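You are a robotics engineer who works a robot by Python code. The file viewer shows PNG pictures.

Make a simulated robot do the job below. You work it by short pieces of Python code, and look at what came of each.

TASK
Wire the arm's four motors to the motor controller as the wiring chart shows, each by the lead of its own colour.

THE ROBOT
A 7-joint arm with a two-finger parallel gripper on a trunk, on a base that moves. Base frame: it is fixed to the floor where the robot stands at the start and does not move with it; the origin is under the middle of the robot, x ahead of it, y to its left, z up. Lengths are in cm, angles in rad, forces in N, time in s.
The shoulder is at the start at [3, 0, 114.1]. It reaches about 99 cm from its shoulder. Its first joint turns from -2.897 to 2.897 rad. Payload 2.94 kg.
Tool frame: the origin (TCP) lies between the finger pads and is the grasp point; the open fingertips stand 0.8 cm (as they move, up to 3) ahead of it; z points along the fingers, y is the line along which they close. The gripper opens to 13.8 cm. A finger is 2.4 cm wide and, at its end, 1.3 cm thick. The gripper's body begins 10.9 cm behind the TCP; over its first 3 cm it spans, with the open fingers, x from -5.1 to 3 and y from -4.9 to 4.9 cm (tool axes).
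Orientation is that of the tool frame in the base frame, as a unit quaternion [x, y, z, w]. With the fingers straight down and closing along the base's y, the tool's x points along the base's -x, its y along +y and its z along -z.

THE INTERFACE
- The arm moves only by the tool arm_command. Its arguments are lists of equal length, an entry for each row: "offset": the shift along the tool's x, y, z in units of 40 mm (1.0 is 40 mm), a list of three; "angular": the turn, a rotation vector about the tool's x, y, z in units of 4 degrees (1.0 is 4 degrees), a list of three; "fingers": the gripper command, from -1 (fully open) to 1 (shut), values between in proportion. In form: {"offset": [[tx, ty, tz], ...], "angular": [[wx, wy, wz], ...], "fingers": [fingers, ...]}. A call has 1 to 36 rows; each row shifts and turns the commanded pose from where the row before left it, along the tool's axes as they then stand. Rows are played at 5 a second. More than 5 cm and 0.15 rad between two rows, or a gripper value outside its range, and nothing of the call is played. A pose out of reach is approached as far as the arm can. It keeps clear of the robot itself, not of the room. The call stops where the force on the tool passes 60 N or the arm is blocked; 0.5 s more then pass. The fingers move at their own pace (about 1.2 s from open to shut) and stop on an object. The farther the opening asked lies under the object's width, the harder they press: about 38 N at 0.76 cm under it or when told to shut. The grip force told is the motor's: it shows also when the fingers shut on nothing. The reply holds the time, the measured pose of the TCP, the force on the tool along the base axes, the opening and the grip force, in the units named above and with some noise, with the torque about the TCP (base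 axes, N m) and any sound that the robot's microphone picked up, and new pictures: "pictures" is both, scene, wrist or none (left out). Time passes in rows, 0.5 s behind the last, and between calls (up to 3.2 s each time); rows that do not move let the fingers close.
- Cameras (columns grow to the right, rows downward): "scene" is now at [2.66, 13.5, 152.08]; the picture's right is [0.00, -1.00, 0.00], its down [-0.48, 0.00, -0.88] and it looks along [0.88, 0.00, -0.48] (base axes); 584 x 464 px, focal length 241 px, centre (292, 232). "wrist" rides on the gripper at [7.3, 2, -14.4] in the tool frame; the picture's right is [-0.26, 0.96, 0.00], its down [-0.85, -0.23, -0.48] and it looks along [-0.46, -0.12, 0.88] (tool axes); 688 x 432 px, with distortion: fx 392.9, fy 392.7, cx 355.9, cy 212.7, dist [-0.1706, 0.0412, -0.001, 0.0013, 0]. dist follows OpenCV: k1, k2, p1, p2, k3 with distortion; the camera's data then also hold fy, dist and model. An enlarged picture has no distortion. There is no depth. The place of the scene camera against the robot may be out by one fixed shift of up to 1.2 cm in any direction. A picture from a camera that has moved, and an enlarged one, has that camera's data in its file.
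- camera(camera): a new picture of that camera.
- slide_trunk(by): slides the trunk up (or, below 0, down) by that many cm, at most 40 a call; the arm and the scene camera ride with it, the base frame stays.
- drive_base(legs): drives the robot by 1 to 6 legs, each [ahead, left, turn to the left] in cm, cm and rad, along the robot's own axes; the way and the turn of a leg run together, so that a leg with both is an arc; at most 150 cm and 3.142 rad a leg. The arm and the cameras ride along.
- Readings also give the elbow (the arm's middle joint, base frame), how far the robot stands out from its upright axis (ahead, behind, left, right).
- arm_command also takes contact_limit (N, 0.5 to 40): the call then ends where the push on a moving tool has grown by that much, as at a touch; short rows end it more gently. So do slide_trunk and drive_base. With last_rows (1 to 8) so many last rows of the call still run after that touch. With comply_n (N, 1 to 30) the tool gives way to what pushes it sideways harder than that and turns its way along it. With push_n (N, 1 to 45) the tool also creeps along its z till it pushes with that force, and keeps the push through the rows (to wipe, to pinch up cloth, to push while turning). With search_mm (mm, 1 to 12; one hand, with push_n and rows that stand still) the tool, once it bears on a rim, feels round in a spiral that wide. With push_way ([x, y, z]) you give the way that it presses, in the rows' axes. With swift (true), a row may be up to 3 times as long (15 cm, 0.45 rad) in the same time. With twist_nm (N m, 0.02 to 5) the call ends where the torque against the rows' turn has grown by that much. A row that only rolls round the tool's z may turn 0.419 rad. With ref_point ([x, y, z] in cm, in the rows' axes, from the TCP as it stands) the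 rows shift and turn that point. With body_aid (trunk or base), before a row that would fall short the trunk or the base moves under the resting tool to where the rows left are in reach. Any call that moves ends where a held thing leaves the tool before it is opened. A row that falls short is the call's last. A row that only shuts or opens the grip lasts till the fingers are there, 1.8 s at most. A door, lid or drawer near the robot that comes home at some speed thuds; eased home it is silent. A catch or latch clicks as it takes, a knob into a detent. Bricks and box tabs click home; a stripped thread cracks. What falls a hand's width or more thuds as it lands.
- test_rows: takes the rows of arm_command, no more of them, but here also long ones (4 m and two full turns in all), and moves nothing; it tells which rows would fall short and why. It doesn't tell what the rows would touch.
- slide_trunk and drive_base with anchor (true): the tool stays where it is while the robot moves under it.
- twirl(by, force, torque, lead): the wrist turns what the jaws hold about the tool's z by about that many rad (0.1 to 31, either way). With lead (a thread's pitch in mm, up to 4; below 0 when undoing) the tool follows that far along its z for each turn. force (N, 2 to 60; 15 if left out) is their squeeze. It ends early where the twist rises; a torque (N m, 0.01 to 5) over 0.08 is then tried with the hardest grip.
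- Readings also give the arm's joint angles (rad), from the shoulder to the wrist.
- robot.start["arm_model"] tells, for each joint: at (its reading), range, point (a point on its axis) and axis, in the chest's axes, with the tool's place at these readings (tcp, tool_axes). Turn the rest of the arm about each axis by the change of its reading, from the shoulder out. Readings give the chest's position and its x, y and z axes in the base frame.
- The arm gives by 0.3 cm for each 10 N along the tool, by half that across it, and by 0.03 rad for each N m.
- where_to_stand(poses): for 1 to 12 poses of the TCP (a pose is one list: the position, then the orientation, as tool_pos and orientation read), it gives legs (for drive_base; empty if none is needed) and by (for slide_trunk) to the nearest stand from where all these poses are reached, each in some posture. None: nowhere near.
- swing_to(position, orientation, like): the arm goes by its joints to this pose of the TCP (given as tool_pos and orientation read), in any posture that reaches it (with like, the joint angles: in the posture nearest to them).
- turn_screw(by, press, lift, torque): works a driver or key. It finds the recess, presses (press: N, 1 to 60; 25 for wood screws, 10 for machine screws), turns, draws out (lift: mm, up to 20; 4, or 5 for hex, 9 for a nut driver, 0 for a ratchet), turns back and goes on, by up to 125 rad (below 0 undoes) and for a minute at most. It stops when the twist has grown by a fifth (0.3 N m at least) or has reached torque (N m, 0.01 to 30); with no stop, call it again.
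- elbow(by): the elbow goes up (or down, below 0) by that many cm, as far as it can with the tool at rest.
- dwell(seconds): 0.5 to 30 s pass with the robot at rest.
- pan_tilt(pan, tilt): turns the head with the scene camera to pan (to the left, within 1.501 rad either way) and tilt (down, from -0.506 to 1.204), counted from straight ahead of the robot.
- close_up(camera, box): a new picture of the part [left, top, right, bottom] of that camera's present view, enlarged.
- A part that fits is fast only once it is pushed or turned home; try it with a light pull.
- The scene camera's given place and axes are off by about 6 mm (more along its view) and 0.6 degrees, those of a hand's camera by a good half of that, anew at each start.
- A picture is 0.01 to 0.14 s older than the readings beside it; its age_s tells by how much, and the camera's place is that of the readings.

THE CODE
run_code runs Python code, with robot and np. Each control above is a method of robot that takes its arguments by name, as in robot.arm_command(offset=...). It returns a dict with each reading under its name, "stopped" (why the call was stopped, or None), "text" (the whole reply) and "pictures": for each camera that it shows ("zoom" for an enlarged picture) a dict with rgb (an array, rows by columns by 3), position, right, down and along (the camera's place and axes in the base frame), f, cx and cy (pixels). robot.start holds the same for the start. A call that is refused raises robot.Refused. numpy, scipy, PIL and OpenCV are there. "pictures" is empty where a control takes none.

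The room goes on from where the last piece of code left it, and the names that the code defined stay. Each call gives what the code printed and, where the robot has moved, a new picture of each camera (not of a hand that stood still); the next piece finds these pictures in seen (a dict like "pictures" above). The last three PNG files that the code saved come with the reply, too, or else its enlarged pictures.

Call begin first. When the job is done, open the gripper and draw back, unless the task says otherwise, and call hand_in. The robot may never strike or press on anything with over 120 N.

Request:
begin()

```text
The code runs in /workdir/runs/start0.
t: 0.0
tool_pos: [18.45, -28.54, 111.39]
orientation: [0.0, 1.0, 0.0, 0.0]
force: [-0.1, 0.4, 0.5]
torque: [0.01, -0.01, 0.01]
opening: 13.8
grasp_force: 0.1
joint angles: [0.387, -0.147, -0.625, 2.121, -0.094, 1.141, -0.969]
elbow: [-0.0, -0.81, 150.19]
trunk travel left (down, up): [-36.1, 9.2]
robot x, y, heading: [0.25, 0.15, -0.004]
stands out: [28.3, 28.3, 28.3, 37.8]
chest position: [0.08, 0.07, 114.07]
chest axes: [[1.0, 0.0, 0.0], [0.0, 1.0, 0.0], [0.0, 0.0, 1.0]]
head pan, tilt: [0.0, 0.504]
at 0 s; pictures: scene, wrist
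```

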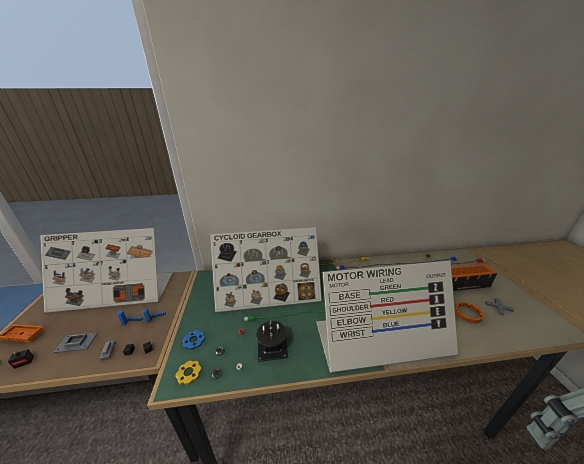

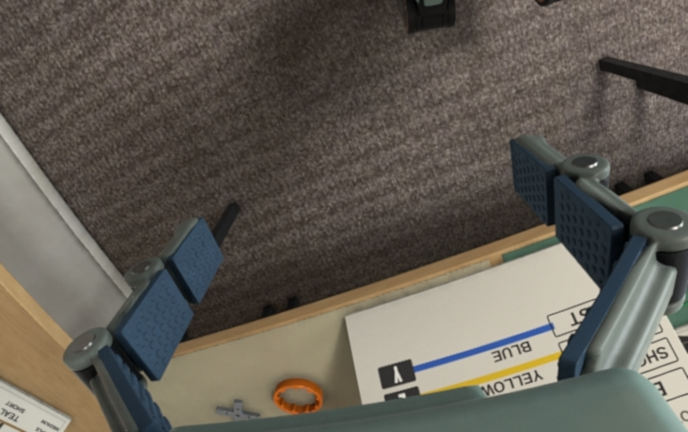

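```python
print(robot.start.keys())
print(robot.start['arm_model'])
r=robot.close_up(camera='scene', box=[300,235,510,385])
print(r['text'])
from PIL import Image
Image.fromarray(r['pictures']['zoom']['rgb']).save('a.png')
r=robot.close_up(camera='scene', box=[200,200,400,400])
Image.fromarray(r['pictures']['zoom']['rgb']).save('b.png')
print({k:v for k,v in r['pictures']['zoom'].items() if k!='rgb'})
```

```text
dict_keys(['stopped', 'text', 't', 'tool_pos', 'orientation', 'force', 'torque', 'opening', 'grasp_force', 'joint angles', 'elbow', 'trunk travel left (down, up)', 'robot x, y, heading', 'stands out', 'chest position', 'chest axes', 'head pan, tilt', 'pictures', 'arm_model'])
{'at': [0.38799, -0.14643, -0.62553, 2.12005, -0.0939, 1.14197, -0.96918], 'range': [[-2.86234, 2.86234], [-1.46608, 2.05949], [-2.56563, 2.56563], [0.03491, 2.56563], [-2.86234, 2.86234], [-2.00713, 2.00713], [-3.00197, 3.00197]], 'point': [[3.0, 0.0, -14.0], [3.0, 0.0, 0.0], [1.54, 0.6, 10.68], [-0.08, -0.91, 36.02], [6.22, -10.65, 34.46], [18.47, -28.5, 24.57], [18.47, -28.5, 17.57]], 'axis': [[0.0, 0.0, -1.0], [0.3783, 0.9257, 0.0], [-0.135, 0.0552, 0.9893], [0.8429, 0.5312, 0.0854], [0.5147, -0.7499, -0.4156], [0.8245, 0.5658, 0.0001], [0.0002, -0.0001, -1.0]], 'slides': [False, False, False, False, False, False, False], 'tcp': [18.48, -28.5, -2.63], 'tool_axes': [[-1.0, 0.0001, -0.0002], [0.0001, 1.0, -0.0001], [0.0002, -0.0001, -1.0]]}
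2.78 times; it has an f, cx and cy of its own
{'position': array([  2.66,  13.5 , 152.08]), 'right': array([ 0., -1.,  0.]), 'down': array([-0.4827,  0.    , -0.8758]), 'along': array([ 0.8758,  0.    , -0.4827]), 'f': 559.3, 'cx': 273.4, 'cy': 74.2, 'age_s': 0.031}
at 0 s; pictures: a.png, b.png
```

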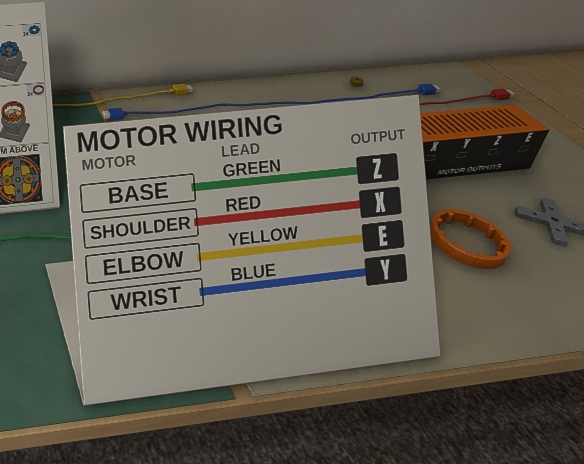

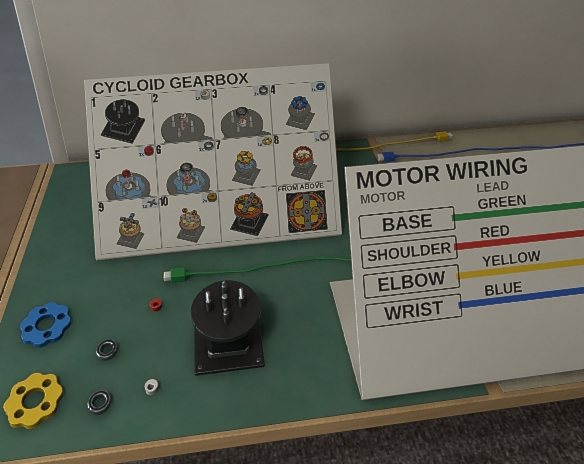

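```python
ims=[]
for p in [-1.4,-0.7,0.8,1.5]:
    r=robot.pan_tilt(pan=p,tilt=0.5)
    ims.append(r['pictures']['scene']['rgb'])
Image.fromarray(np.vstack([np.hstack(ims[:2]),np.hstack(ims[2:])])).save('a.png')
r=robot.pan_tilt(pan=0,tilt=0.5)
```

```text
at 9 s; pictures: scene, wrist, a.png
```

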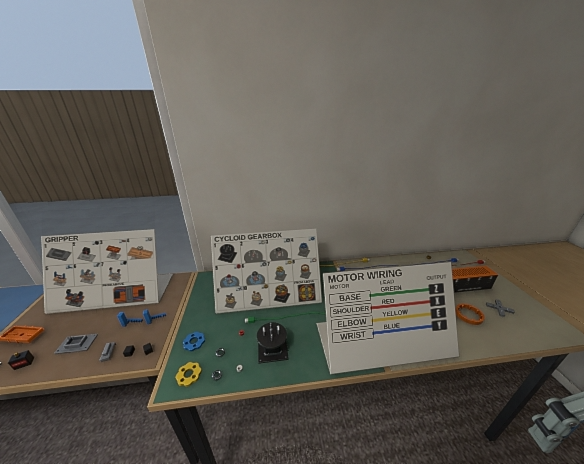

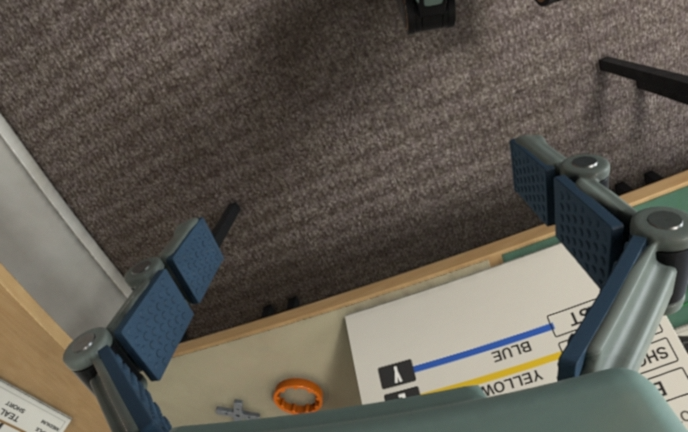

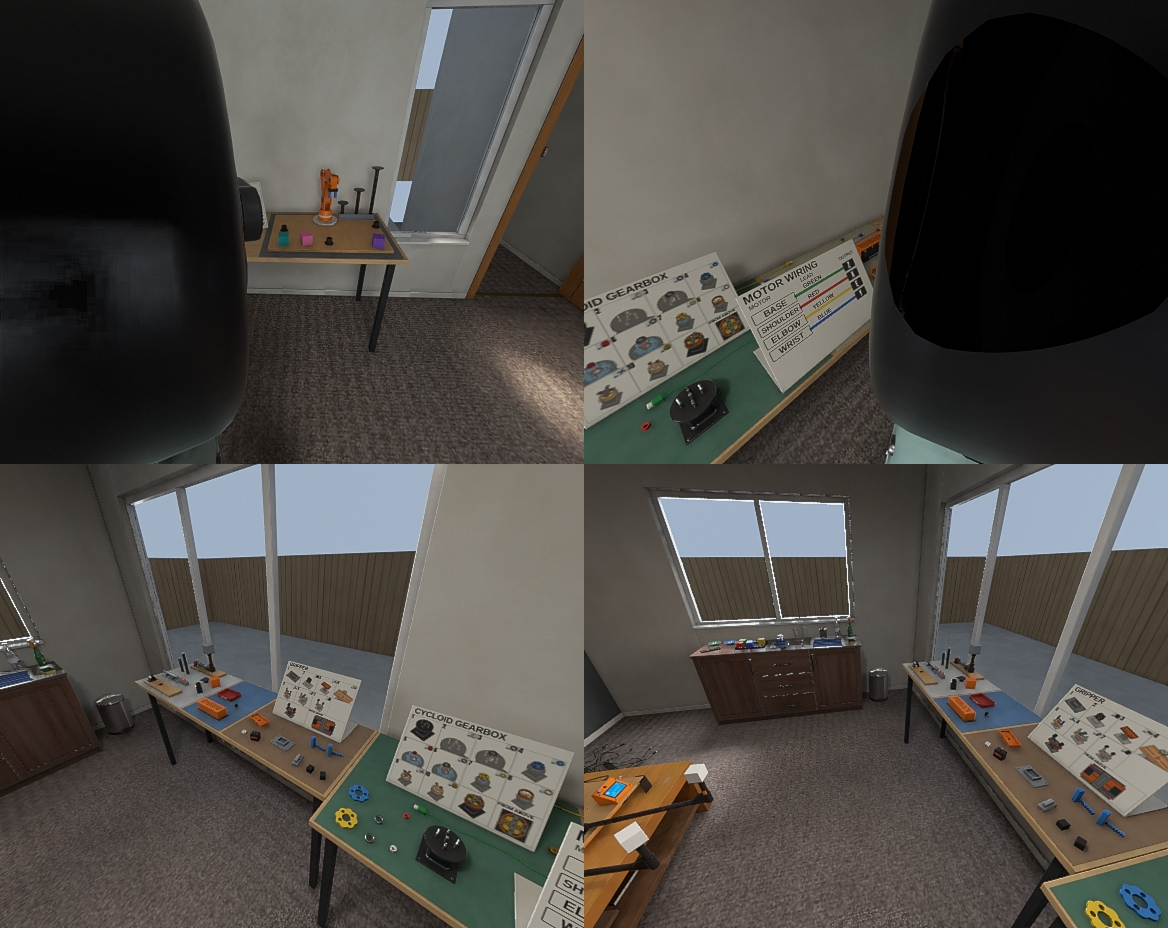

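```python
from scipy.spatial.transform import Rotation as Rot
import cv2, json
np.set_printoptions(precision=3, suppress=True)
S={}
def upd(r):
    for k in r:
        if k not in('pictures','text'): S[k]=r[k]
    return r
def save(img,name='a.png'):
    Image.fromarray(img).save(name)
def zoom(cam,box,name=None):
    r=robot.close_up(camera=cam,box=[float(b) for b in box]); p=r['pictures']['zoom']
    if name: save(p['rgb'],name)
    return p
def ray(p,u,v):
    if 'dist' in p and p.get('dist') is not None and np.any(np.array(p['dist'])!=0):
        K=np.array([[p['f'],0,p['cx']],[0,p.get('fy',p['f']),p['cy']],[0,0,1.]])
        xy=cv2.undistortPoints(np.array([[[u,v]]],float),K,np.array(p['dist'],float))[0,0]
    else:
        xy=((u-p['cx'])/p['f'],(v-p['cy'])/p.get('fy',p['f']))
    d=np.array(p['along'])+xy[0]*np.array(p['right'])+xy[1]*np.array(p['down'])
    return np.array(p['position'],float),d/np.linalg.norm(d)
def onz(p,u,v,z):
    o,d=ray(p,u,v); return o+d*(z-o[2])/d[2]
def tri(obs):
    A=np.zeros((3,3));b=np.zeros(3);rs=[]
    for p,u,v in obs:
        o,d=ray(p,u,v);M=np.eye(3)-np.outer(d,d);A+=M;b+=M@o;rs.append((o,M))
    X=np.linalg.solve(A,b)
    return X,np.array([np.linalg.norm(M@(X-o)) for o,M in rs])
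def proj(p,X):
    X=np.atleast_2d(np.array(X,float))-p['position']
    c=np.stack([X@p['right'],X@p['down'],X@p['along']],1)
    x=c[:,0]/c[:,2];y=c[:,1]/c[:,2]
    if p.get('dist') is not None:
        k1,k2,p1,p2,k3=p['dist'];r2=x*x+y*y;s=1+k1*r2+k2*r2**2+k3*r2**3
        x,y=x*s+2*p1*x*y+p2*(r2+2*x*x),y*s+p1*(r2+2*y*y)+2*p2*x*y
    return np.stack([p['cx']+p['f']*x,p['cy']+p.get('fy',p['f'])*y],1)
r=upd(robot.slide_trunk(by=9))
print(r['text'])
r=robot.camera(camera='scene'); sc0=r['pictures']['scene']
z=zoom('scene',[280,230,400,320],'a.png')
z=zoom('scene',[400,230,540,340],'b.png')
print({k:v for k,v in seen['wrist'].items() if k!='rgb'})
```

```text
t: 10.5
tool_pos: [18.55, -28.53, 120.48]
orientation: [0.0, 1.0, 0.0, 0.0]
force: [0.3, -0.1, 0.5]
torque: [-0.01, 0.0, -0.05]
opening: 13.8
grasp_force: 0.1
joint angles: [0.391, -0.147, -0.623, 2.119, -0.093, 1.143, -0.97]
elbow: [-0.46, -0.75, 159.14]
trunk travel left (down, up): [-45.1, 0.2]
robot x, y, heading: [0.25, 0.15, -0.004]
stands out: [28.3, 28.3, 28.3, 37.8]
chest position: [0.01, -0.01, 123.14]
chest axes: [[1.0, 0.0, 0.0001], [0.0, 1.0, 0.0], [-0.0001, 0.0, 1.0]]
head pan, tilt: [0.002, 0.499]
{'position': array([ 11.19, -26.58, 125.9 ]), 'right': array([ 0.262,  0.965, -0.001]), 'down': array([ 0.849, -0.23 ,  0.476]), 'along': array([ 0.46 , -0.126, -0.879]), 'f': 392.9, 'cx': 355.9, 'cy': 212.7, 'fy': 392.7, 'dist': array([-0.171,  0.041, -0.001,  0.001,  0.   ]), 'model': 'radial', 'age_s': 0.043}
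at 11 s; pictures: scene, wrist, a.png, b.png
```

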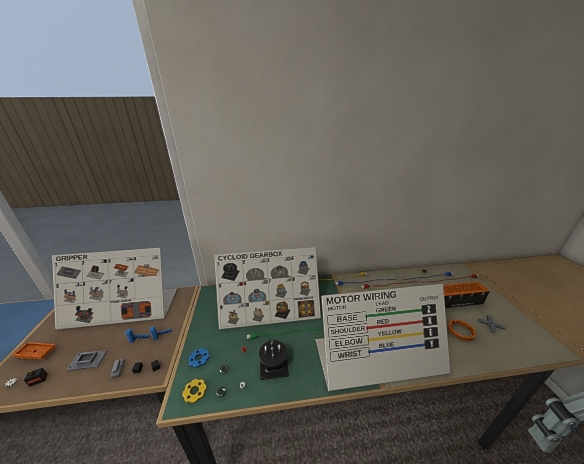

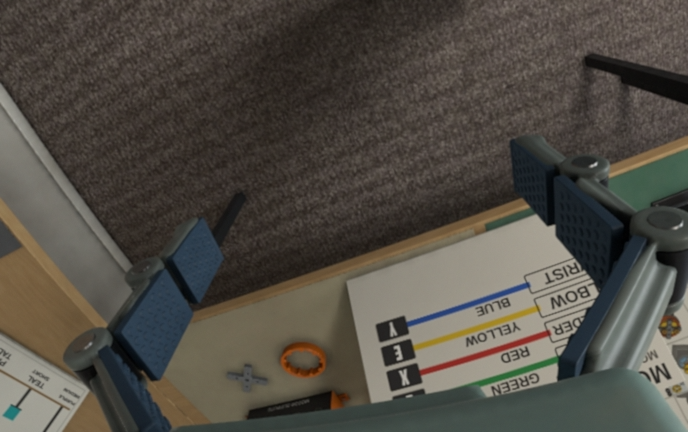

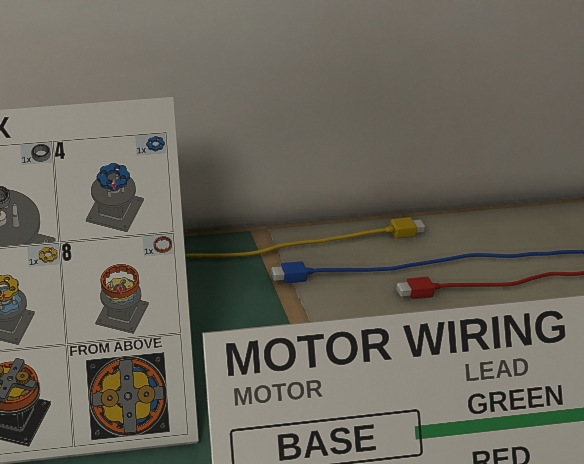

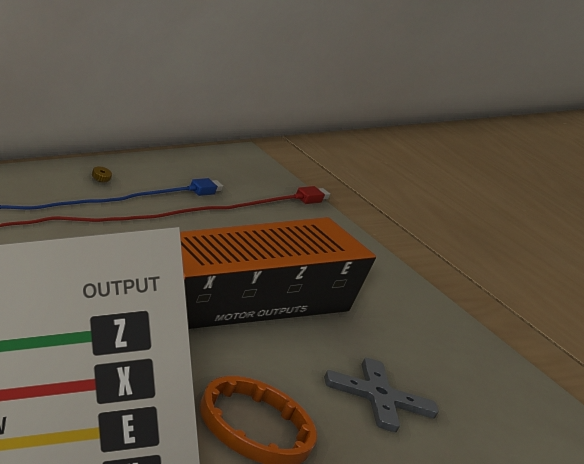

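```python
FING=[-1.0]
def cur():
    return np.array(S['tool_pos'],float), Rot.from_quat(S['orientation'])
def rows_to(p0,R0,p1,R1,step=3.0,astep=0.12,nmin=1):
    p0=np.array(p0,float);p1=np.array(p1,float)
    rv=(R0.inv()*R1).as_rotvec()
    n=int(max(nmin,np.ceil(np.linalg.norm(p1-p0)/step),np.ceil(np.linalg.norm(rv)/astep)))
    off=[];ang=[]
    for i in range(n):
        Ri=R0*Rot.from_rotvec(rv*i/n)
        off.append((Ri.inv().apply((p1-p0)/n)/4.0).tolist())
        ang.append((rv/n/np.radians(4)).tolist())
    return off,ang
def brief(r):
    print('t',r.get('t'),'pos',r.get('tool_pos'),'q',r.get('orientation'),'F',r.get('force'),'T',r.get('torque'),'open',r.get('opening'),'gf',r.get('grasp_force'),'STOP' if r.get('stopped') else '',r.get('stopped') or '', [l for l in r['text'].split('\n') if 'sound' in l or 'heard' in l or 'click' in l])
def goto(p1,R1=None,f=None,step=3.0,astep=0.12,quiet=False,nmin=1,hold=0,**kw):
    p0,R0=cur()
    if R1 is None:R1=R0
    if p1 is None:p1=p0
    if f is not None: FING[0]=f
    off,ang=rows_to(p0,R0,p1,R1,step,astep,nmin)
    off+=[[0,0,0]]*hold;ang+=[[0,0,0]]*hold
    for i in range(0,len(off),36):
        r=upd(robot.arm_command(offset=off[i:i+36],angular=ang[i:i+36],fingers=[FING[0]]*len(off[i:i+36]),**kw))
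        if r['stopped']:break
    if not quiet or r['stopped']: brief(r)
    return r
def test(p1,R1=None):
    p0,R0=cur()
    if R1 is None:R1=R0
    off,ang=rows_to(p0,R0,p1,R1,10,0.3)
    r=robot.test_rows(offset=off,angular=ang,fingers=[FING[0]]*len(off)); print(r['text']); return r
RD=Rot.from_quat([0,1,0,0])
def Rz(a): return Rot.from_rotvec([0,0,np.radians(a)])
def Ry(a): return Rot.from_rotvec([0,np.radians(a),0])
def Rx(a): return Rot.from_rotvec([np.radians(a),0,0])
def pic(cam='wrist',name=None):
    p=robot.camera(camera=cam)['pictures'][cam]
    if name: save(p['rgb'],name)
    return p
for uv in [(160,418),(330,399),(577,357),(200,287),(480,260),(487,287),(450,375),(327,391)]:
    print(uv,onz(sc0,*uv,75))
test([65,-20,122],RD)
```

```text
(160, 418) [40.523 54.354 75.   ]
(330, 399) [46.004  1.101 75.   ]
(577, 357) [ 60.931 -95.379  75.   ]
(200, 287) [100.141  62.076  75.   ]
(480, 260) [ 124.866 -101.955   75.   ]
(487, 287) [100.367 -88.915  75.   ]
(450, 375) [ 53.963 -42.858  75.   ]
(327, 391) [48.489  1.774 75.   ]
every row is in reach
at 11 s; pictures: scene, wrist
```

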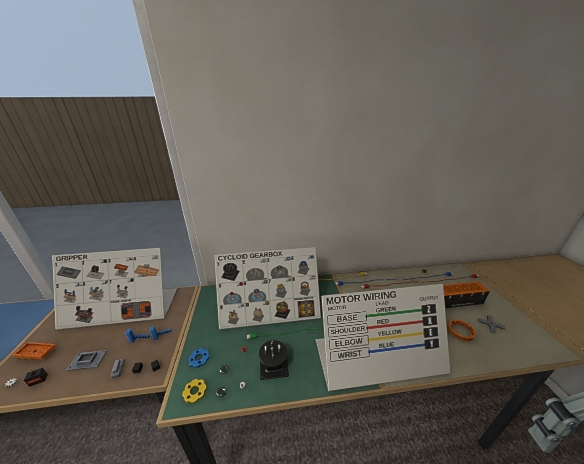

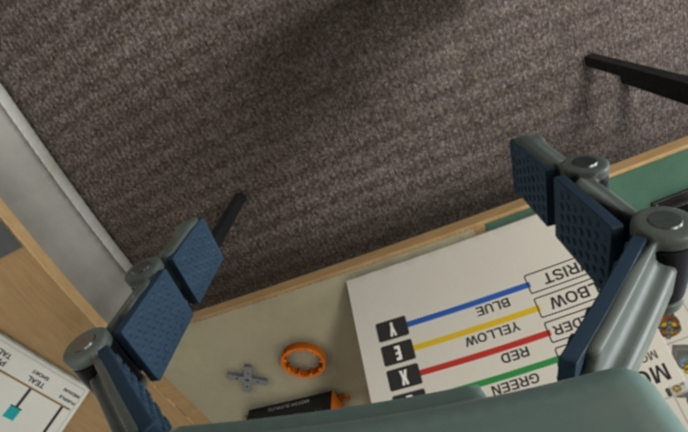

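```python
w0=pic()
r=goto([66,-20,125],RD)
print(r['text'])
w1=pic()
save(w1['rgb'][::-1,::-1].copy(),'a.png')
```

```text
t 14.6 pos [64.99, -20.15, 124.91] q [0.0, 1.0, 0.0, 0.0] F [0.1, 0.2, -0.5] T [0.0, 0.03, 0.02] open 13.8 gf 0.1   []
t: 14.6
tool_pos: [64.99, -20.15, 124.91]
orientation: [0.0, 1.0, 0.0, 0.0]
force: [0.1, 0.2, -0.5]
torque: [0.0, 0.03, 0.02]
opening: 13.8
grasp_force: 0.1
joint angles: [0.272, 1.025, -0.288, 0.267, 0.257, 1.859, -0.351]
elbow: [34.05, -9.61, 138.97]
out of reach, approached as far as the arm can: row 17 (row 17: the arm is stretched; short by 1.1 cm and 0.0 rad)
joints allow a turn about the tool's z of: [3.316, -2.618]
trunk travel left (down, up): [-45.1, 0.2]
robot x, y, heading: [0.25, 0.15, -0.004]
stands out: [70.0, 28.3, 28.3, 29.4]
chest position: [0.04, -0.02, 123.14]
chest axes: [[1.0, 0.0, -0.0002], [0.0, 1.0, 0.0002], [0.0002, -0.0002, 1.0]]
head pan, tilt: [0.002, 0.499]
at 15 s; pictures: scene, wrist, a.png
```

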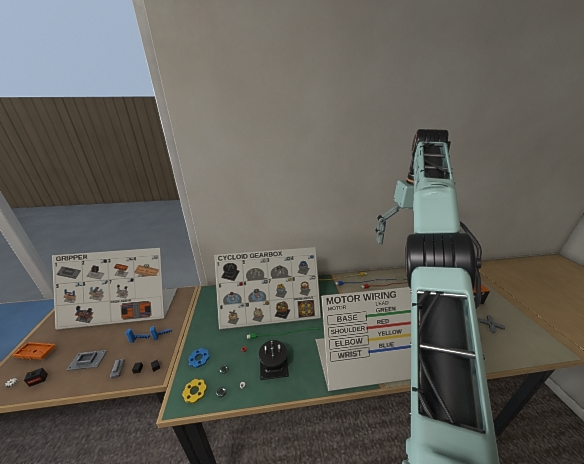

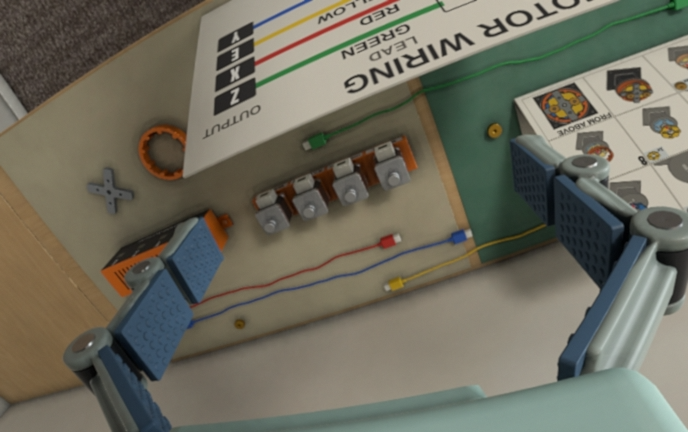

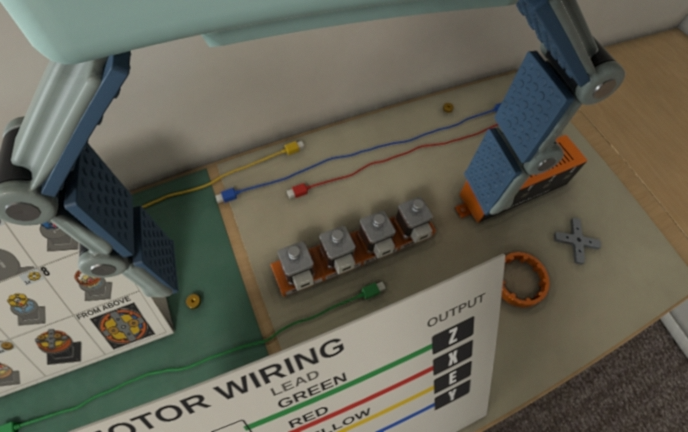

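```python
z1=zoom('wrist',[240,110,430,250]); save(z1['rgb'][::-1,::-1].copy(),'a.png')
z2=zoom('wrist',[370,210,490,300]); save(z2['rgb'][::-1,::-1].copy(),'b.png')
print({k:v for k,v in z1.items() if k!='rgb'}, z1['rgb'].shape)
# table height by triangulation: cross part, orange ring
print(tri([(sc0,491,323),(w0,246,377),(w1,110,190)]))
print(tri([(sc0,461,330),(w0,303,359),(w1,165,152)]))
print(tri([(sc0,424,270.5),(w1,240,324)]))
print(tri([(sc0,365,287),(w1,394,284)]),tri([(sc0,363,277),(w1,394,284)]))
```

```text
{'position': array([ 57.57, -18.21, 139.23]), 'right': array([ 0.263,  0.965, -0.002]), 'down': array([ 0.849, -0.23 ,  0.476]), 'along': array([ 0.459, -0.127, -0.879]), 'f': 1185.5, 'cx': 410.2, 'cy': 318.4, 'age_s': 0.036} (433, 688, 3)
(array([ 72.287, -67.987,  80.52 ]), array([0.439, 0.14 , 0.311]))
(array([ 68.83 , -53.614,  80.955]), array([0.403, 0.284, 0.182]))
(array([107.316, -57.328,  80.469]), array([0.319, 0.319]))
(array([112.061, -26.7  ,  67.802]), array([3.09, 3.09])) (array([107.386, -24.656,  76.592]), array([0.798, 0.798]))
at 15 s; pictures: a.png, b.png
```

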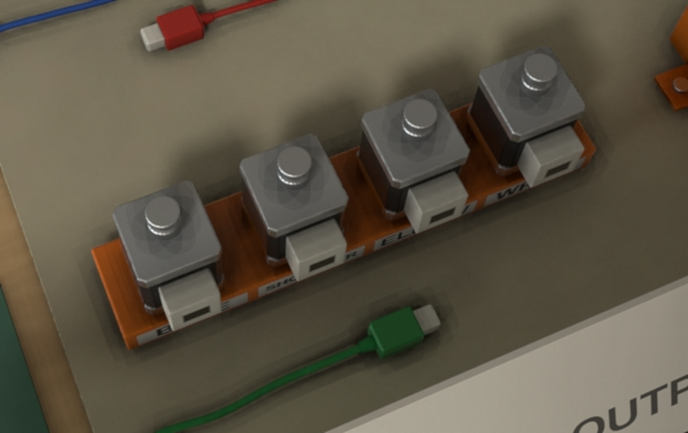

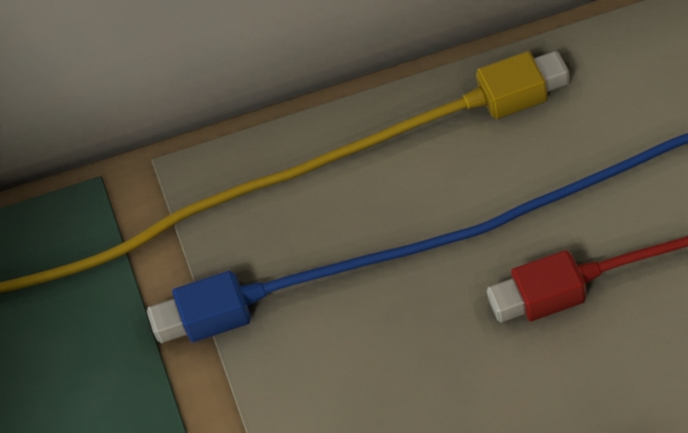

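```python
for n,uv in [('FL',(158,421)),('Fmid',(330,399)),('FR',(577,358)),('BL',(200,287)),('BR',(480,260)),('ctrl FR',(486,303)),('signR',(450,375)),('signL',(328,391)),('foot back L',(316,339)),('green L',(250,336))]:
    print(n,onz(sc0,*uv,80))
for n,uv,z in [('m1',(392,176),86),('m2',(350,194),86),('m3',(310,209),86),('m4',(272,224),86),('green',(315,142),80.5),('green2',(680,3),80.5),('red',(388,241),80.5),('blue',(460,237),80.5),('yellow',(395,284),80.5),('brass',(494,131),80.5)]:
    print(n,onz(w1,*uv,z))
print('sign top right',tri([(sc0,443,281),(w1,184,177)]))
print('sign bottom right',tri([(sc0,450,374),(w0,347,281),(w1,201,15)]))
print('cycloid sign bottom right',tri([(sc0,319,320),(w1,514,99)]))
sc1=seen['scene']
print('sign top left', onz(sc0,322,295,102), 'cyc top right',onz(sc0,316,247,104))
r=robot.pan_tilt(pan=0,tilt=1.1)
```

```text
FL [37.575 52.197 80.   ]
Fmid [43.487  1.822 80.   ]
FR [ 57.161 -88.655  80.   ]
BL [94.479 59.255 80.   ]
BR [117.767 -95.248  80.   ]
ctrl FR [ 83.92  -74.884  80.   ]
signR [ 50.983 -39.583  80.   ]
signL [45.828  2.138 80.   ]
foot back L [64.875  4.32  80.   ]
green L [66.193 30.099 80.   ]
m1 [ 80.803 -19.172  86.   ]
m2 [ 82.019 -25.919  86.   ]
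m3 [ 82.866 -32.545  86.   ]
m4 [ 83.832 -39.234  86.   ]
green [ 74.434 -29.563  80.5  ]
green2 [66.582 29.153 80.5  ]
red [ 95.196 -22.709  80.5  ]
blue [ 97.799 -10.118  80.5  ]
yellow [105.021 -23.583  80.5  ]
brass [79.827 -2.033 80.5  ]
sign top right (array([ 66.443, -37.183, 107.475]), array([0.253, 0.253]))
sign bottom right (array([ 51.605, -39.424,  80.676]), array([0.599, 0.483, 0.158]))
cycloid sign bottom right (array([76.01 ,  2.208, 78.156]), array([0.308, 0.308]))
sign top left [ 65.549   3.233 102.   ] cyc top right [ 93.548   3.003 104.   ]
at 16 s; pictures: scene, wrist
```

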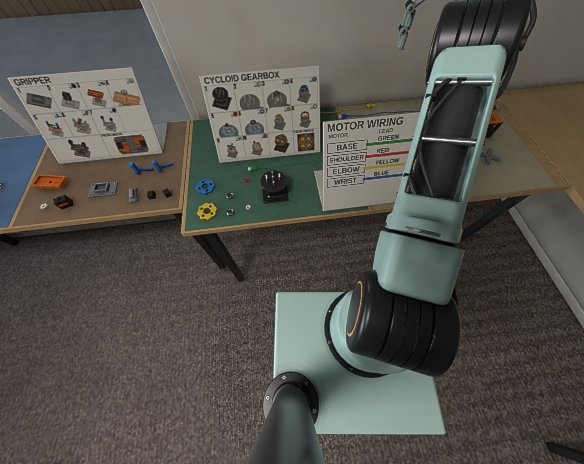

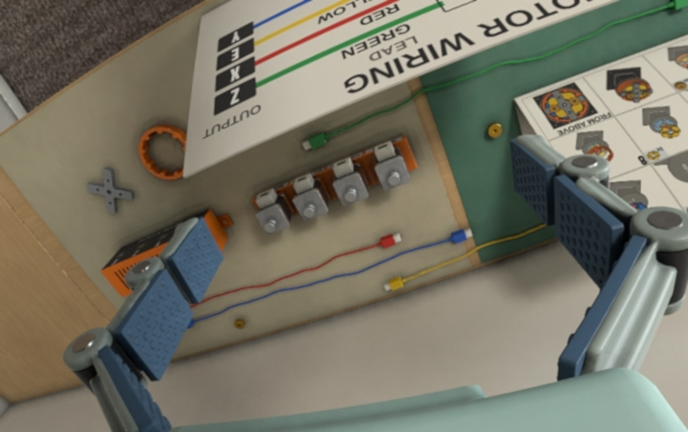

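```python
sc2=seen['scene']
for uv in [(276,293),(274,372),(444,433)]: print(onz(sc2,*uv,100))
r=goto([45,-35,125],RD)
r=goto([38,-38,118],Rz(-35)*Ry(45)*RD)
print(r['text'])
```

```text
[ 11.742  17.194 100.   ]
[ -3.933  17.097 100.   ]
[-13.476 -14.102 100.   ]
t 18.2 pos [44.86, -35.03, 124.95] q [0.0, 1.0, 0.001, 0.001] F [0.2, -0.3, -0.8] T [0.02, 0.0, 0.01] open 13.8 gf 0.1   []
t 20.0 pos [40.25, -36.92, 120.58] q [0.189, 0.948, 0.074, -0.246] F [-1.6, 0.1, -0.1] T [0.01, 0.0, 0.0] open 13.8 gf 0.0   []
t: 20.0
tool_pos: [40.25, -36.92, 120.58]
orientation: [0.189, 0.948, 0.074, -0.246]
force: [-1.6, 0.1, -0.1]
torque: [0.01, 0.0, 0.0]
opening: 13.8
grasp_force: 0.0
joint angles: [0.611, 0.918, -0.309, 0.721, 0.07, 2.019, -0.456]
elbow: [27.43, -18.38, 142.37]
out of reach, approached as far as the arm can: row 7 (row 7: joint 6 at its end (1 is at the shoulder); short by 1.1 cm and 0.105 rad)
joints allow a turn about the tool's z of: [3.491, -2.618]
trunk travel left (down, up): [-45.1, 0.2]
robot x, y, heading: [0.25, 0.15, -0.004]
stands out: [58.2, 28.3, 28.3, 49.0]
chest position: [0.1, -0.03, 122.94]
chest axes: [[1.0, 0.0, -0.0003], [0.0, 1.0, -0.0003], [0.0003, 0.0003, 1.0]]
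head pan, tilt: [0.002, 1.1]
at 20 s; pictures: scene, wrist
```

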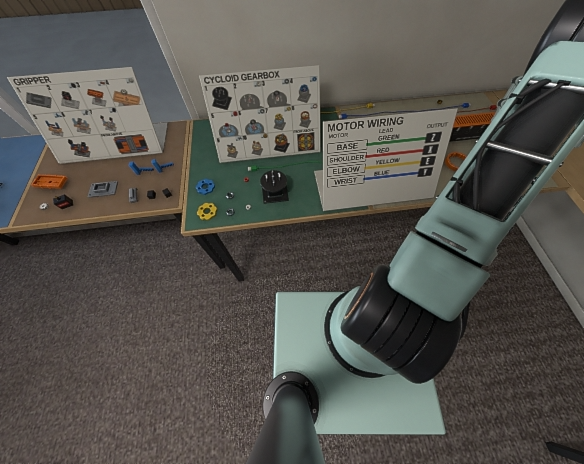

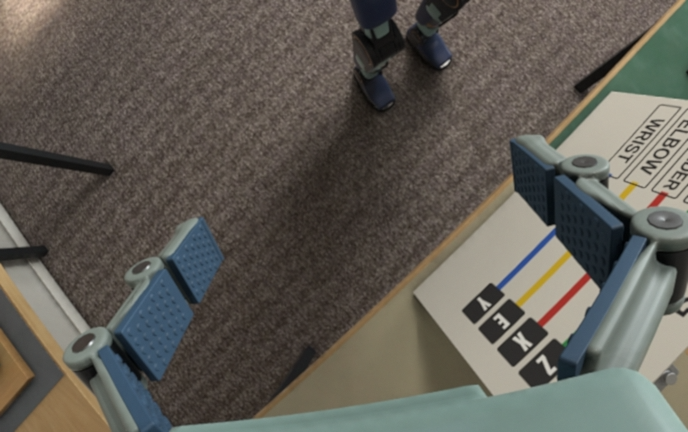

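```python
TH=7.7
RT=Rz(TH)
def T2B(u,v,z): return RT.apply([u,v,z])
def B2T(p): return RT.inv().apply(p)
for pose in [[*T2B(99,-37,83),*(Rz(TH+90)*RD).as_quat()],[*T2B(91,-35,83),*(Rz(TH+90)*RD).as_quat()],[*T2B(72,-35,87),*(Rz(TH)*RD).as_quat()]]:
    r=robot.where_to_stand(poses=[[float(x) for x in pose]]); print(r['text'])
r=goto([33,-42,112],Rz(-40)*RD)
r=goto([33,-42,105],Rz(100)*RD)
print(r['text'])
```

```text
legs: [[52.5, -22.5, 0.0], [0.0, 0.0, 0.262]]
by: -40.0
legs: [[45.0, -7.5, 0.0]]
by: -40.0
legs: [[22.5, 0.0, 0.0]]
by: 0.0
t 21.7 pos [32.93, -42.15, 111.98] q [0.342, 0.94, -0.001, 0.004] F [-0.6, -0.2, -1.2] T [-0.04, -0.01, -0.01] open 13.8 gf 0.1   []
t 26.3 pos [32.98, -41.78, 105.06] q [0.766, -0.643, -0.003, 0.001] F [0.5, 0.3, -0.2] T [-0.05, 0.01, 0.0] open 13.8 gf 0.1   []
t: 26.3
tool_pos: [32.98, -41.78, 105.06]
orientation: [0.766, -0.643, -0.003, 0.001]
force: [0.5, 0.3, -0.2]
torque: [-0.05, 0.01, 0.0]
opening: 13.8
grasp_force: 0.1
joint angles: [1.073, 0.576, 0.169, 1.676, -0.12, 0.906, -2.601]
elbow: [14.08, -19.78, 151.19]
joints allow a turn about the tool's z of: [6.283, -1.047]
trunk travel left (down, up): [-45.1, 0.2]
robot x, y, heading: [0.25, 0.15, -0.004]
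stands out: [42.4, 28.3, 28.3, 51.8]
chest position: [0.06, -0.06, 122.94]
chest axes: [[1.0, 0.0, 0.0001], [0.0, 1.0, -0.0001], [-0.0001, 0.0001, 1.0]]
head pan, tilt: [0.002, 1.1]
at 26 s; pictures: scene, wrist
```

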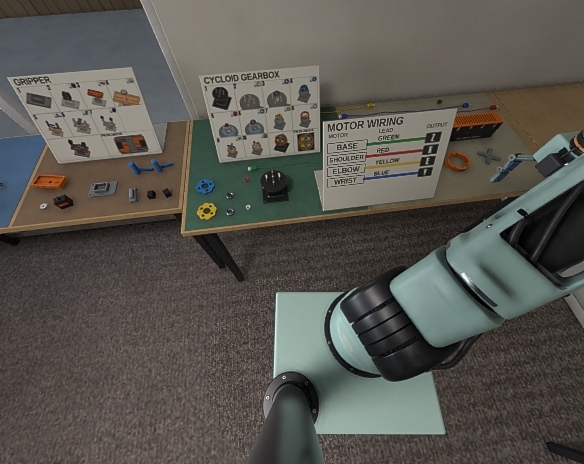

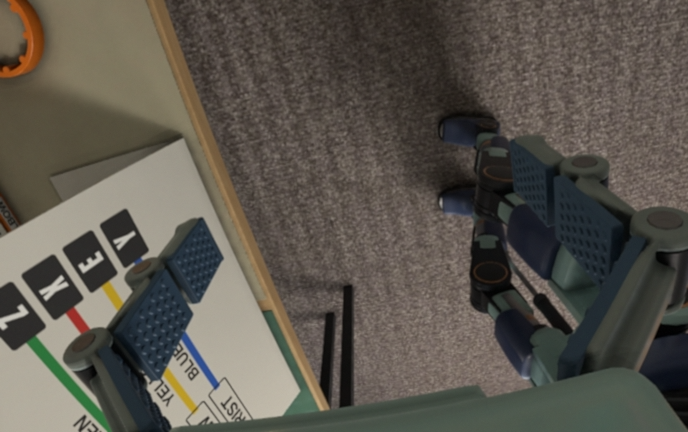

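```python
r=goto([36,-40,106],Rz(135)*Ry(-30)*RD)
print(r['text'])
w=pic(); save(w['rgb'][::-1,::-1].copy(),'a.png')
```

```text
t 28.1 pos [36.16, -40.12, 105.97] q [0.893, -0.368, -0.238, -0.1] F [0.4, -0.4, 0.7] T [0.0, -0.01, -0.02] open 13.8 gf 0.1   []
t: 28.1
tool_pos: [36.16, -40.12, 105.97]
orientation: [0.893, -0.368, -0.238, -0.1]
force: [0.4, -0.4, 0.7]
torque: [0.0, -0.01, -0.02]
opening: 13.8
grasp_force: 0.1
joint angles: [1.08, 1.037, 0.485, 0.979, -0.374, 1.737, -3.023]
elbow: [19.71, -27.66, 138.72]
joints allow a turn about the tool's z of: [6.283, 0.0]
trunk travel left (down, up): [-45.1, 0.2]
robot x, y, heading: [0.25, 0.15, -0.004]
stands out: [51.6, 28.3, 28.3, 55.5]
chest position: [0.07, -0.03, 122.97]
chest axes: [[1.0, 0.0, 0.0], [0.0, 1.0, -0.0003], [0.0, 0.0003, 1.0]]
head pan, tilt: [0.002, 1.1]
at 28 s; pictures: scene, wrist, a.png
```

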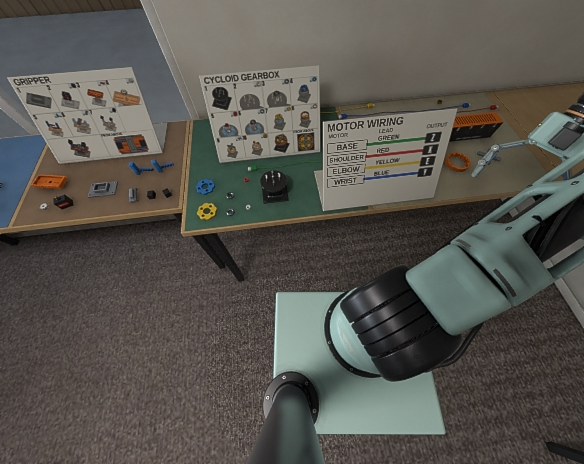

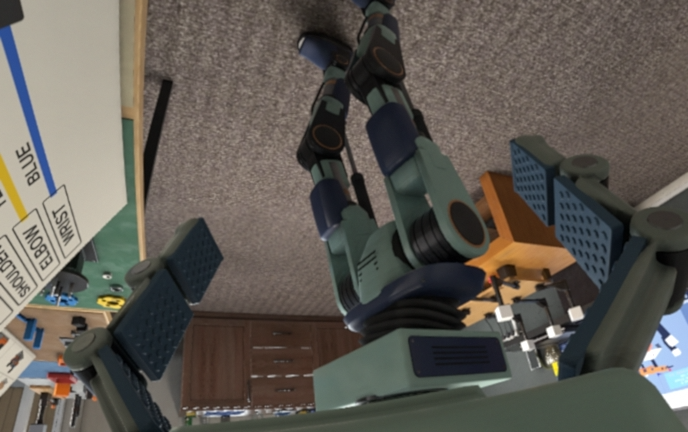

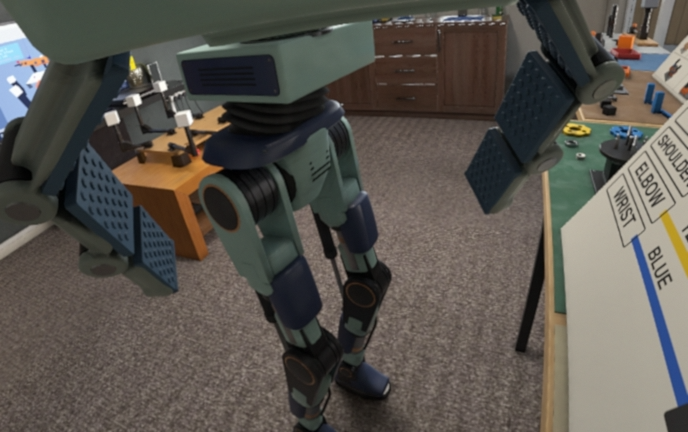

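```python
print('legs',B2T(onz(sc0,487,445,0)),B2T(onz(sc2,241,279,0)),B2T(onz(sc2,221,267,0)),B2T(onz(sc2,549,447,0)))
r=goto([33,-35,118],Rz(60)*RD)
r=goto([35,-22,122],RD)
tgt=T2B(4,-52,0); print(tgt)
x,y,h=S['robot x, y, heading']
d=Rot.from_rotvec([0,0,-h]).apply([tgt[0]-x,tgt[1]-y,0])
r=upd(robot.drive_base(legs=[[0,0,np.radians(TH)-h]]))
print(r['text'])
x,y,h=S['robot x, y, heading']
d=Rot.from_rotvec([0,0,-h]).apply([tgt[0]-x,tgt[1]-y,0])
r=upd(robot.drive_base(legs=[[d[0],d[1],0]]))
print(r['text'])
r=robot.pan_tilt(pan=0,tilt=0.85)
```

```text
legs [ 48.69  -97.675   0.   ] [49.501 40.906  0.   ] [59.58  53.963  0.   ] [ -56.55  -107.912    0.   ]
t 30.9 pos [32.9, -34.86, 117.93] q [-0.497, 0.868, 0.0, -0.002] F [-0.4, -0.4, -0.5] T [0.0, 0.01, -0.01] open 13.8 gf 0.0   []
t 33.1 pos [35.04, -22.01, 122.18] q [-0.001, 1.0, -0.001, 0.001] F [0.4, 0.5, 1.6] T [-0.02, 0.01, -0.03] open 13.8 gf 0.0   []
[ 10.931 -50.995   0.   ]
t: 34.2
tool_pos: [37.5, -17.06, 122.23]
orientation: [-0.071, 0.998, 0.002, 0.002]
force: [-0.2, 0.6, -0.8]
torque: [-0.03, -0.01, 0.01]
opening: 13.8
grasp_force: 0.1
joint angles: [0.932, 0.045, 0.335, 1.897, -0.01, 1.201, -0.597]
elbow: [6.98, -2.14, 158.85]
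trunk travel left (down, up): [-45.0, 0.3]
robot x, y, heading: [-0.28, 0.15, 0.14]
stands out: [40.0, 28.3, 28.3, 31.4]
chest position: [0.07, -0.07, 122.96]
chest axes: [[0.9906, 0.1365, 0.0], [-0.1365, 0.9906, 0.0001], [0.0, -0.0001, 1.0]]
head pan, tilt: [0.002, 1.1]
t: 39.2
tool_pos: [48.7, -68.15, 122.28]
orientation: [-0.07, 0.998, 0.003, 0.002]
force: [0.2, 0.2, 0.3]
torque: [-0.03, -0.01, 0.01]
opening: 13.8
grasp_force: 0.1
joint angles: [0.932, 0.047, 0.333, 1.897, -0.009, 1.201, -0.599]
elbow: [18.09, -53.11, 158.57]
trunk travel left (down, up): [-45.0, 0.3]
robot x, y, heading: [11.19, -51.15, 0.139]
stands out: [40.0, 28.3, 28.3, 31.4]
chest position: [11.06, -51.0, 122.96]
chest axes: [[0.9907, 0.1361, 0.0001], [-0.1361, 0.9907, -0.0003], [-0.0002, 0.0003, 1.0]]
head pan, tilt: [0.002, 1.1]
at 40 s; pictures: scene, wrist
```

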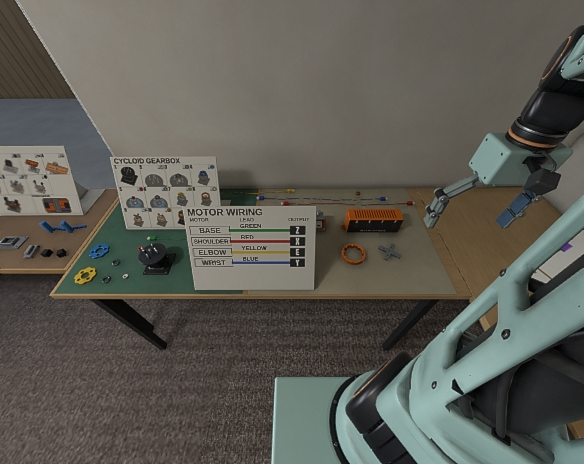

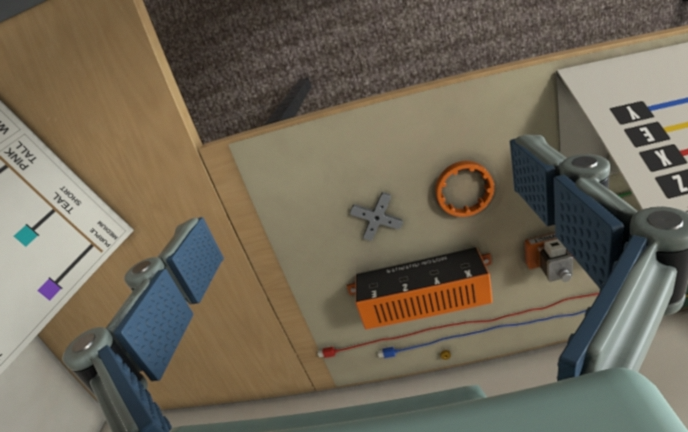

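```python
def baseT():
    x,y,h=S['robot x, y, heading']; return B2T([x,y,0])[:2], np.degrees(h)-TH
sc3=seen['scene']; w3=seen['wrist']
for uv in [(60,296),(250,295),(465,297),(300,188),(430,187)]: print(B2T(onz(sc3,*uv,80)))
r=upd(robot.dwell(seconds=0.5))
for i in range(2):
    t0=S['t']
    r=upd(robot.drive_base(legs=[[5,0,0]])); print(baseT(),S['t']-t0,r['stopped']); 
print(r['text'])
```

```text
[43.4   42.115 80.   ]
[ 44.017 -23.841  80.   ]
[ 43.539 -98.394  80.   ]
[103.222 -42.341  80.   ]
[ 104.278 -108.995   80.   ]
(array([  8.905, -52.133]), np.float64(0.3787049113446068)) 1.1000000000000014 None
(array([ 14.071, -52.216]), np.float64(-0.07966132476005061)) 1.2000000000000028 None
t: 43.2
tool_pos: [58.53, -66.89, 122.24]
orientation: [-0.07, 0.998, 0.003, 0.002]
force: [0.1, 0.0, 0.6]
torque: [-0.04, 0.01, -0.02]
opening: 13.8
grasp_force: 0.1
joint angles: [0.932, 0.045, 0.333, 1.897, -0.01, 1.201, -0.599]
elbow: [27.8, -51.82, 158.57]
trunk travel left (down, up): [-45.0, 0.3]
robot x, y, heading: [20.94, -49.86, 0.133]
stands out: [40.1, 28.3, 28.3, 31.4]
chest position: [20.89, -49.84, 123.0]
chest axes: [[0.9907, 0.1361, -0.0004], [-0.1361, 0.9907, 0.0], [0.0004, 0.0, 1.0]]
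head pan, tilt: [0.002, 0.85]
at 43 s; pictures: scene, wrist
```

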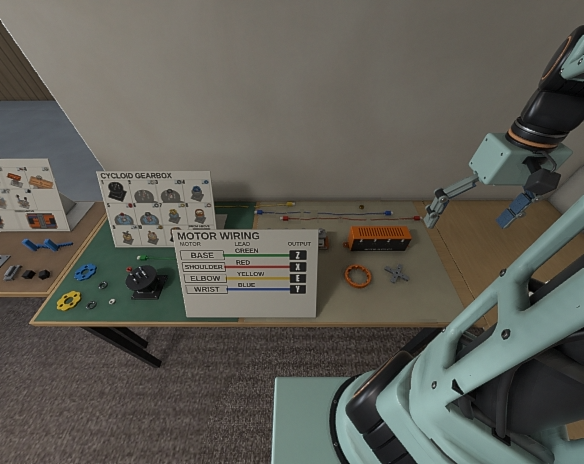

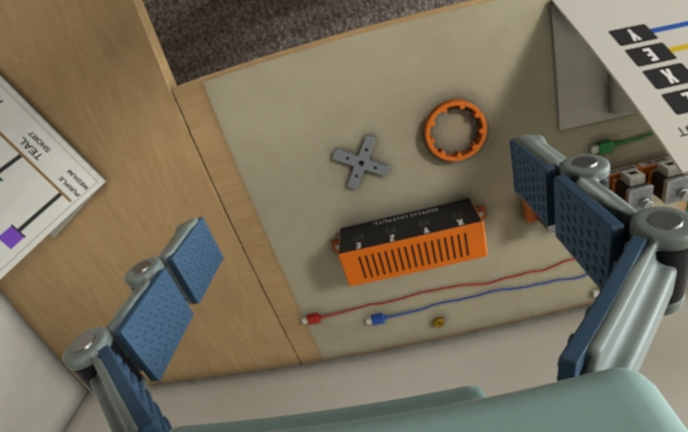

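```python
r=upd(robot.dwell(seconds=0.5))
for i in range(3):
    t0=S['t']
    r=upd(robot.drive_base(legs=[[3,0,0]])); dt=S['t']-t0; print(baseT(),dt,r['stopped']); 
    if r['stopped'] or dt>1.35: break
print(r['text'])
```

```text
(array([ 17.02, -52.12]), np.float64(0.2641133523184438)) 1.0999999999999943 None
(array([ 19.726, -51.962]), np.float64(0.43600069085768833)) 1.1000000000000014 None
(array([ 22.967, -51.946]), np.float64(-0.07966132476005061)) 1.1000000000000014 None
t: 47.0
tool_pos: [67.26, -65.71, 122.13]
orientation: [-0.07, 0.998, 0.003, 0.002]
force: [0.9, 0.2, -0.1]
torque: [0.0, 0.01, -0.01]
opening: 13.8
grasp_force: 0.1
joint angles: [0.932, 0.045, 0.333, 1.897, -0.01, 1.201, -0.599]
elbow: [36.65, -50.88, 159.04]
trunk travel left (down, up): [-45.0, 0.3]
robot x, y, heading: [29.72, -48.4, 0.133]
stands out: [40.1, 28.3, 28.3, 31.4]
chest position: [29.64, -48.55, 123.08]
chest axes: [[0.9907, 0.1361, -0.0005], [-0.1361, 0.9907, 0.0], [0.0005, 0.0001, 1.0]]
head pan, tilt: [0.002, 0.85]
at 47 s; pictures: scene, wrist
```

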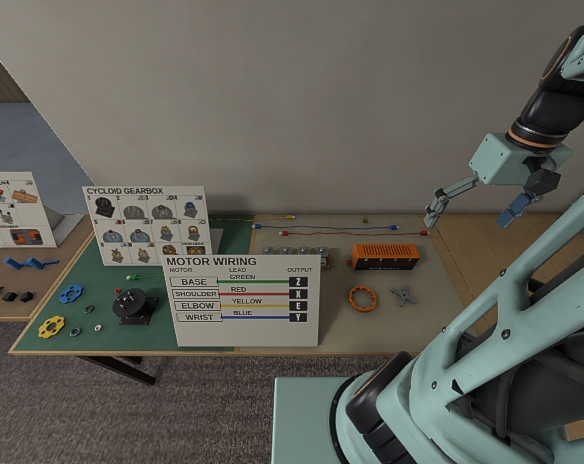

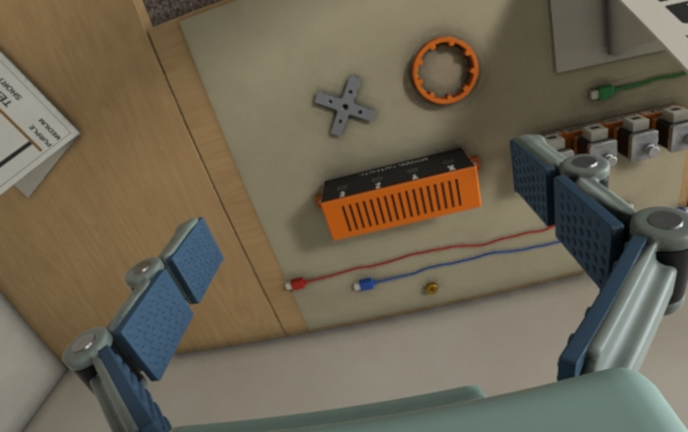

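```python
def RTool(yaw=0,pitch=0,roll=0):
    # pitch>0: fingers swing toward the nose direction (-tool x); roll>0: fingers swing toward +tool y
    return Rz(TH+yaw)*RD*Ry(-pitch)*Rx(-roll)
def curT():
    p,R=cur(); M=(RD.inv()*Rz(-TH)*R)
    e=M.as_euler('ZYX',degrees=True)
    return B2T(p), np.array([-e[0],-e[1],-e[2]])
def briefT(r):
    p,e=curT()
    extra=[l for l in r['text'].split('\n') if not any(l.startswith(k) for k in ['t:','tool_pos','orientation','force:','torque','opening','grasp_force','joint angles','elbow:','joints allow','trunk travel','robot x','stands out','chest','head pan'])]
    print('t',r.get('t'),'T',np.round(p,2),'ypr',np.round(e,1),'F',np.round(B2T(r['force']),1),'M',np.round(B2T(r['torque']),2),'open',r.get('opening'),'gf',r.get('grasp_force'),'elb',np.round(B2T(S['elbow'])),extra)
def gT(u,v,z,yaw=None,pitch=0,roll=0,quiet=False,**kw):
    R=None if yaw is None else RTool(yaw,pitch,roll)
    r=goto(T2B(u,v,z),R,quiet=True,**kw)
    if not quiet: briefT(r)
    return r
def onzT(p,u,v,z): return B2T(onz(p,u,v,z))
def triT(obs):
    X,res=tri(obs); return B2T(X),res
def projT(p,X): return proj(p,T2B(*X) if np.ndim(X)==1 else RT.apply(X))
def flip(img): return img[::-1,::-1].copy()
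w4=seen['wrist']
print(RTool(0,20).apply([0,0,1]),RTool(0,0,20).apply([0,0,1]))
for n,uv,z in [('red',(297,285),80.5),('blue',(367,285),80.5),('brass',(431,288),80.5),('ring',(446,71),81),('cross',(345,105),80.5),('ctrl L',(461,149),80),('ctrl R',(323,182),80),('green',(605,93),80.5),('foot',(555,72),80)]:
    print(n,onzT(w4,*uv,z))
r=gT(66,-76,100,0,15)
w5=pic()
```

```text
[ 0.339  0.046 -0.94 ] [-0.046  0.339 -0.94 ]
red [ 91.578 -93.965  80.5  ]
blue [ 94.84 -81.67  80.5 ]
brass [ 98.702 -70.518  80.5  ]
ring [ 61.394 -62.011  81.   ]
cross [ 62.624 -76.786  80.5  ]
ctrl L [ 73.653 -61.516  80.   ]
ctrl R [ 73.521 -83.415  80.   ]
green [ 69.887 -38.411  80.5  ]
foot [ 65.251 -46.013  80.   ]
t 49.2 T [ 65.98 -76.   100.1 ] ypr [-0.1 15.  -0.1] F [ 0.4 -0.2 -0.3] M [ 0.   -0.04  0.  ] open 13.8 gf 0.1 elb [ 39. -66. 154.] []
at 49 s; pictures: scene, wrist
```

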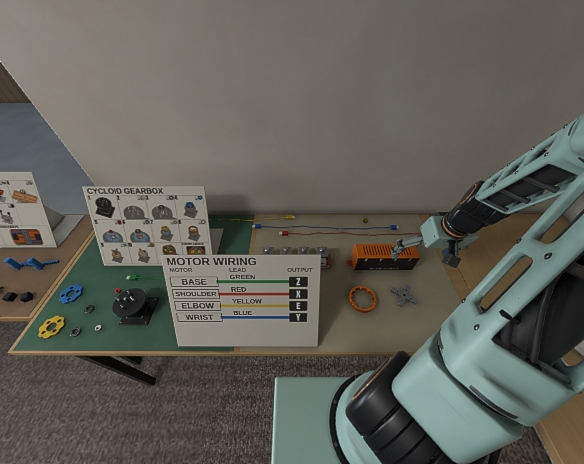

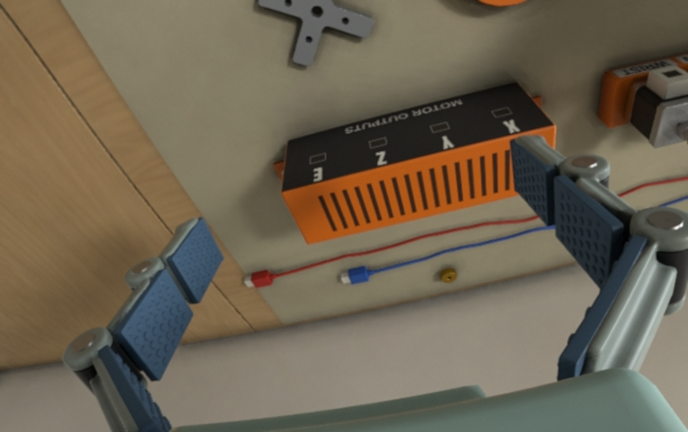

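```python
r=gT(66,-72.5,89,0,25)
w6=pic()
z=zoom('wrist',[200,60,540,280]); save(flip(z['rgb']),'a.png'); zc1=z
```

```text
t 50.5 T [ 65.89 -72.56  88.8 ] ypr [ 0.1 25.   0.1] F [0.1 0.5 1. ] M [-0.03 -0.03 -0.02] open 13.8 gf 0.0 elb [ 42. -75. 146.] []
at 50 s; pictures: scene, wrist, a.png
```

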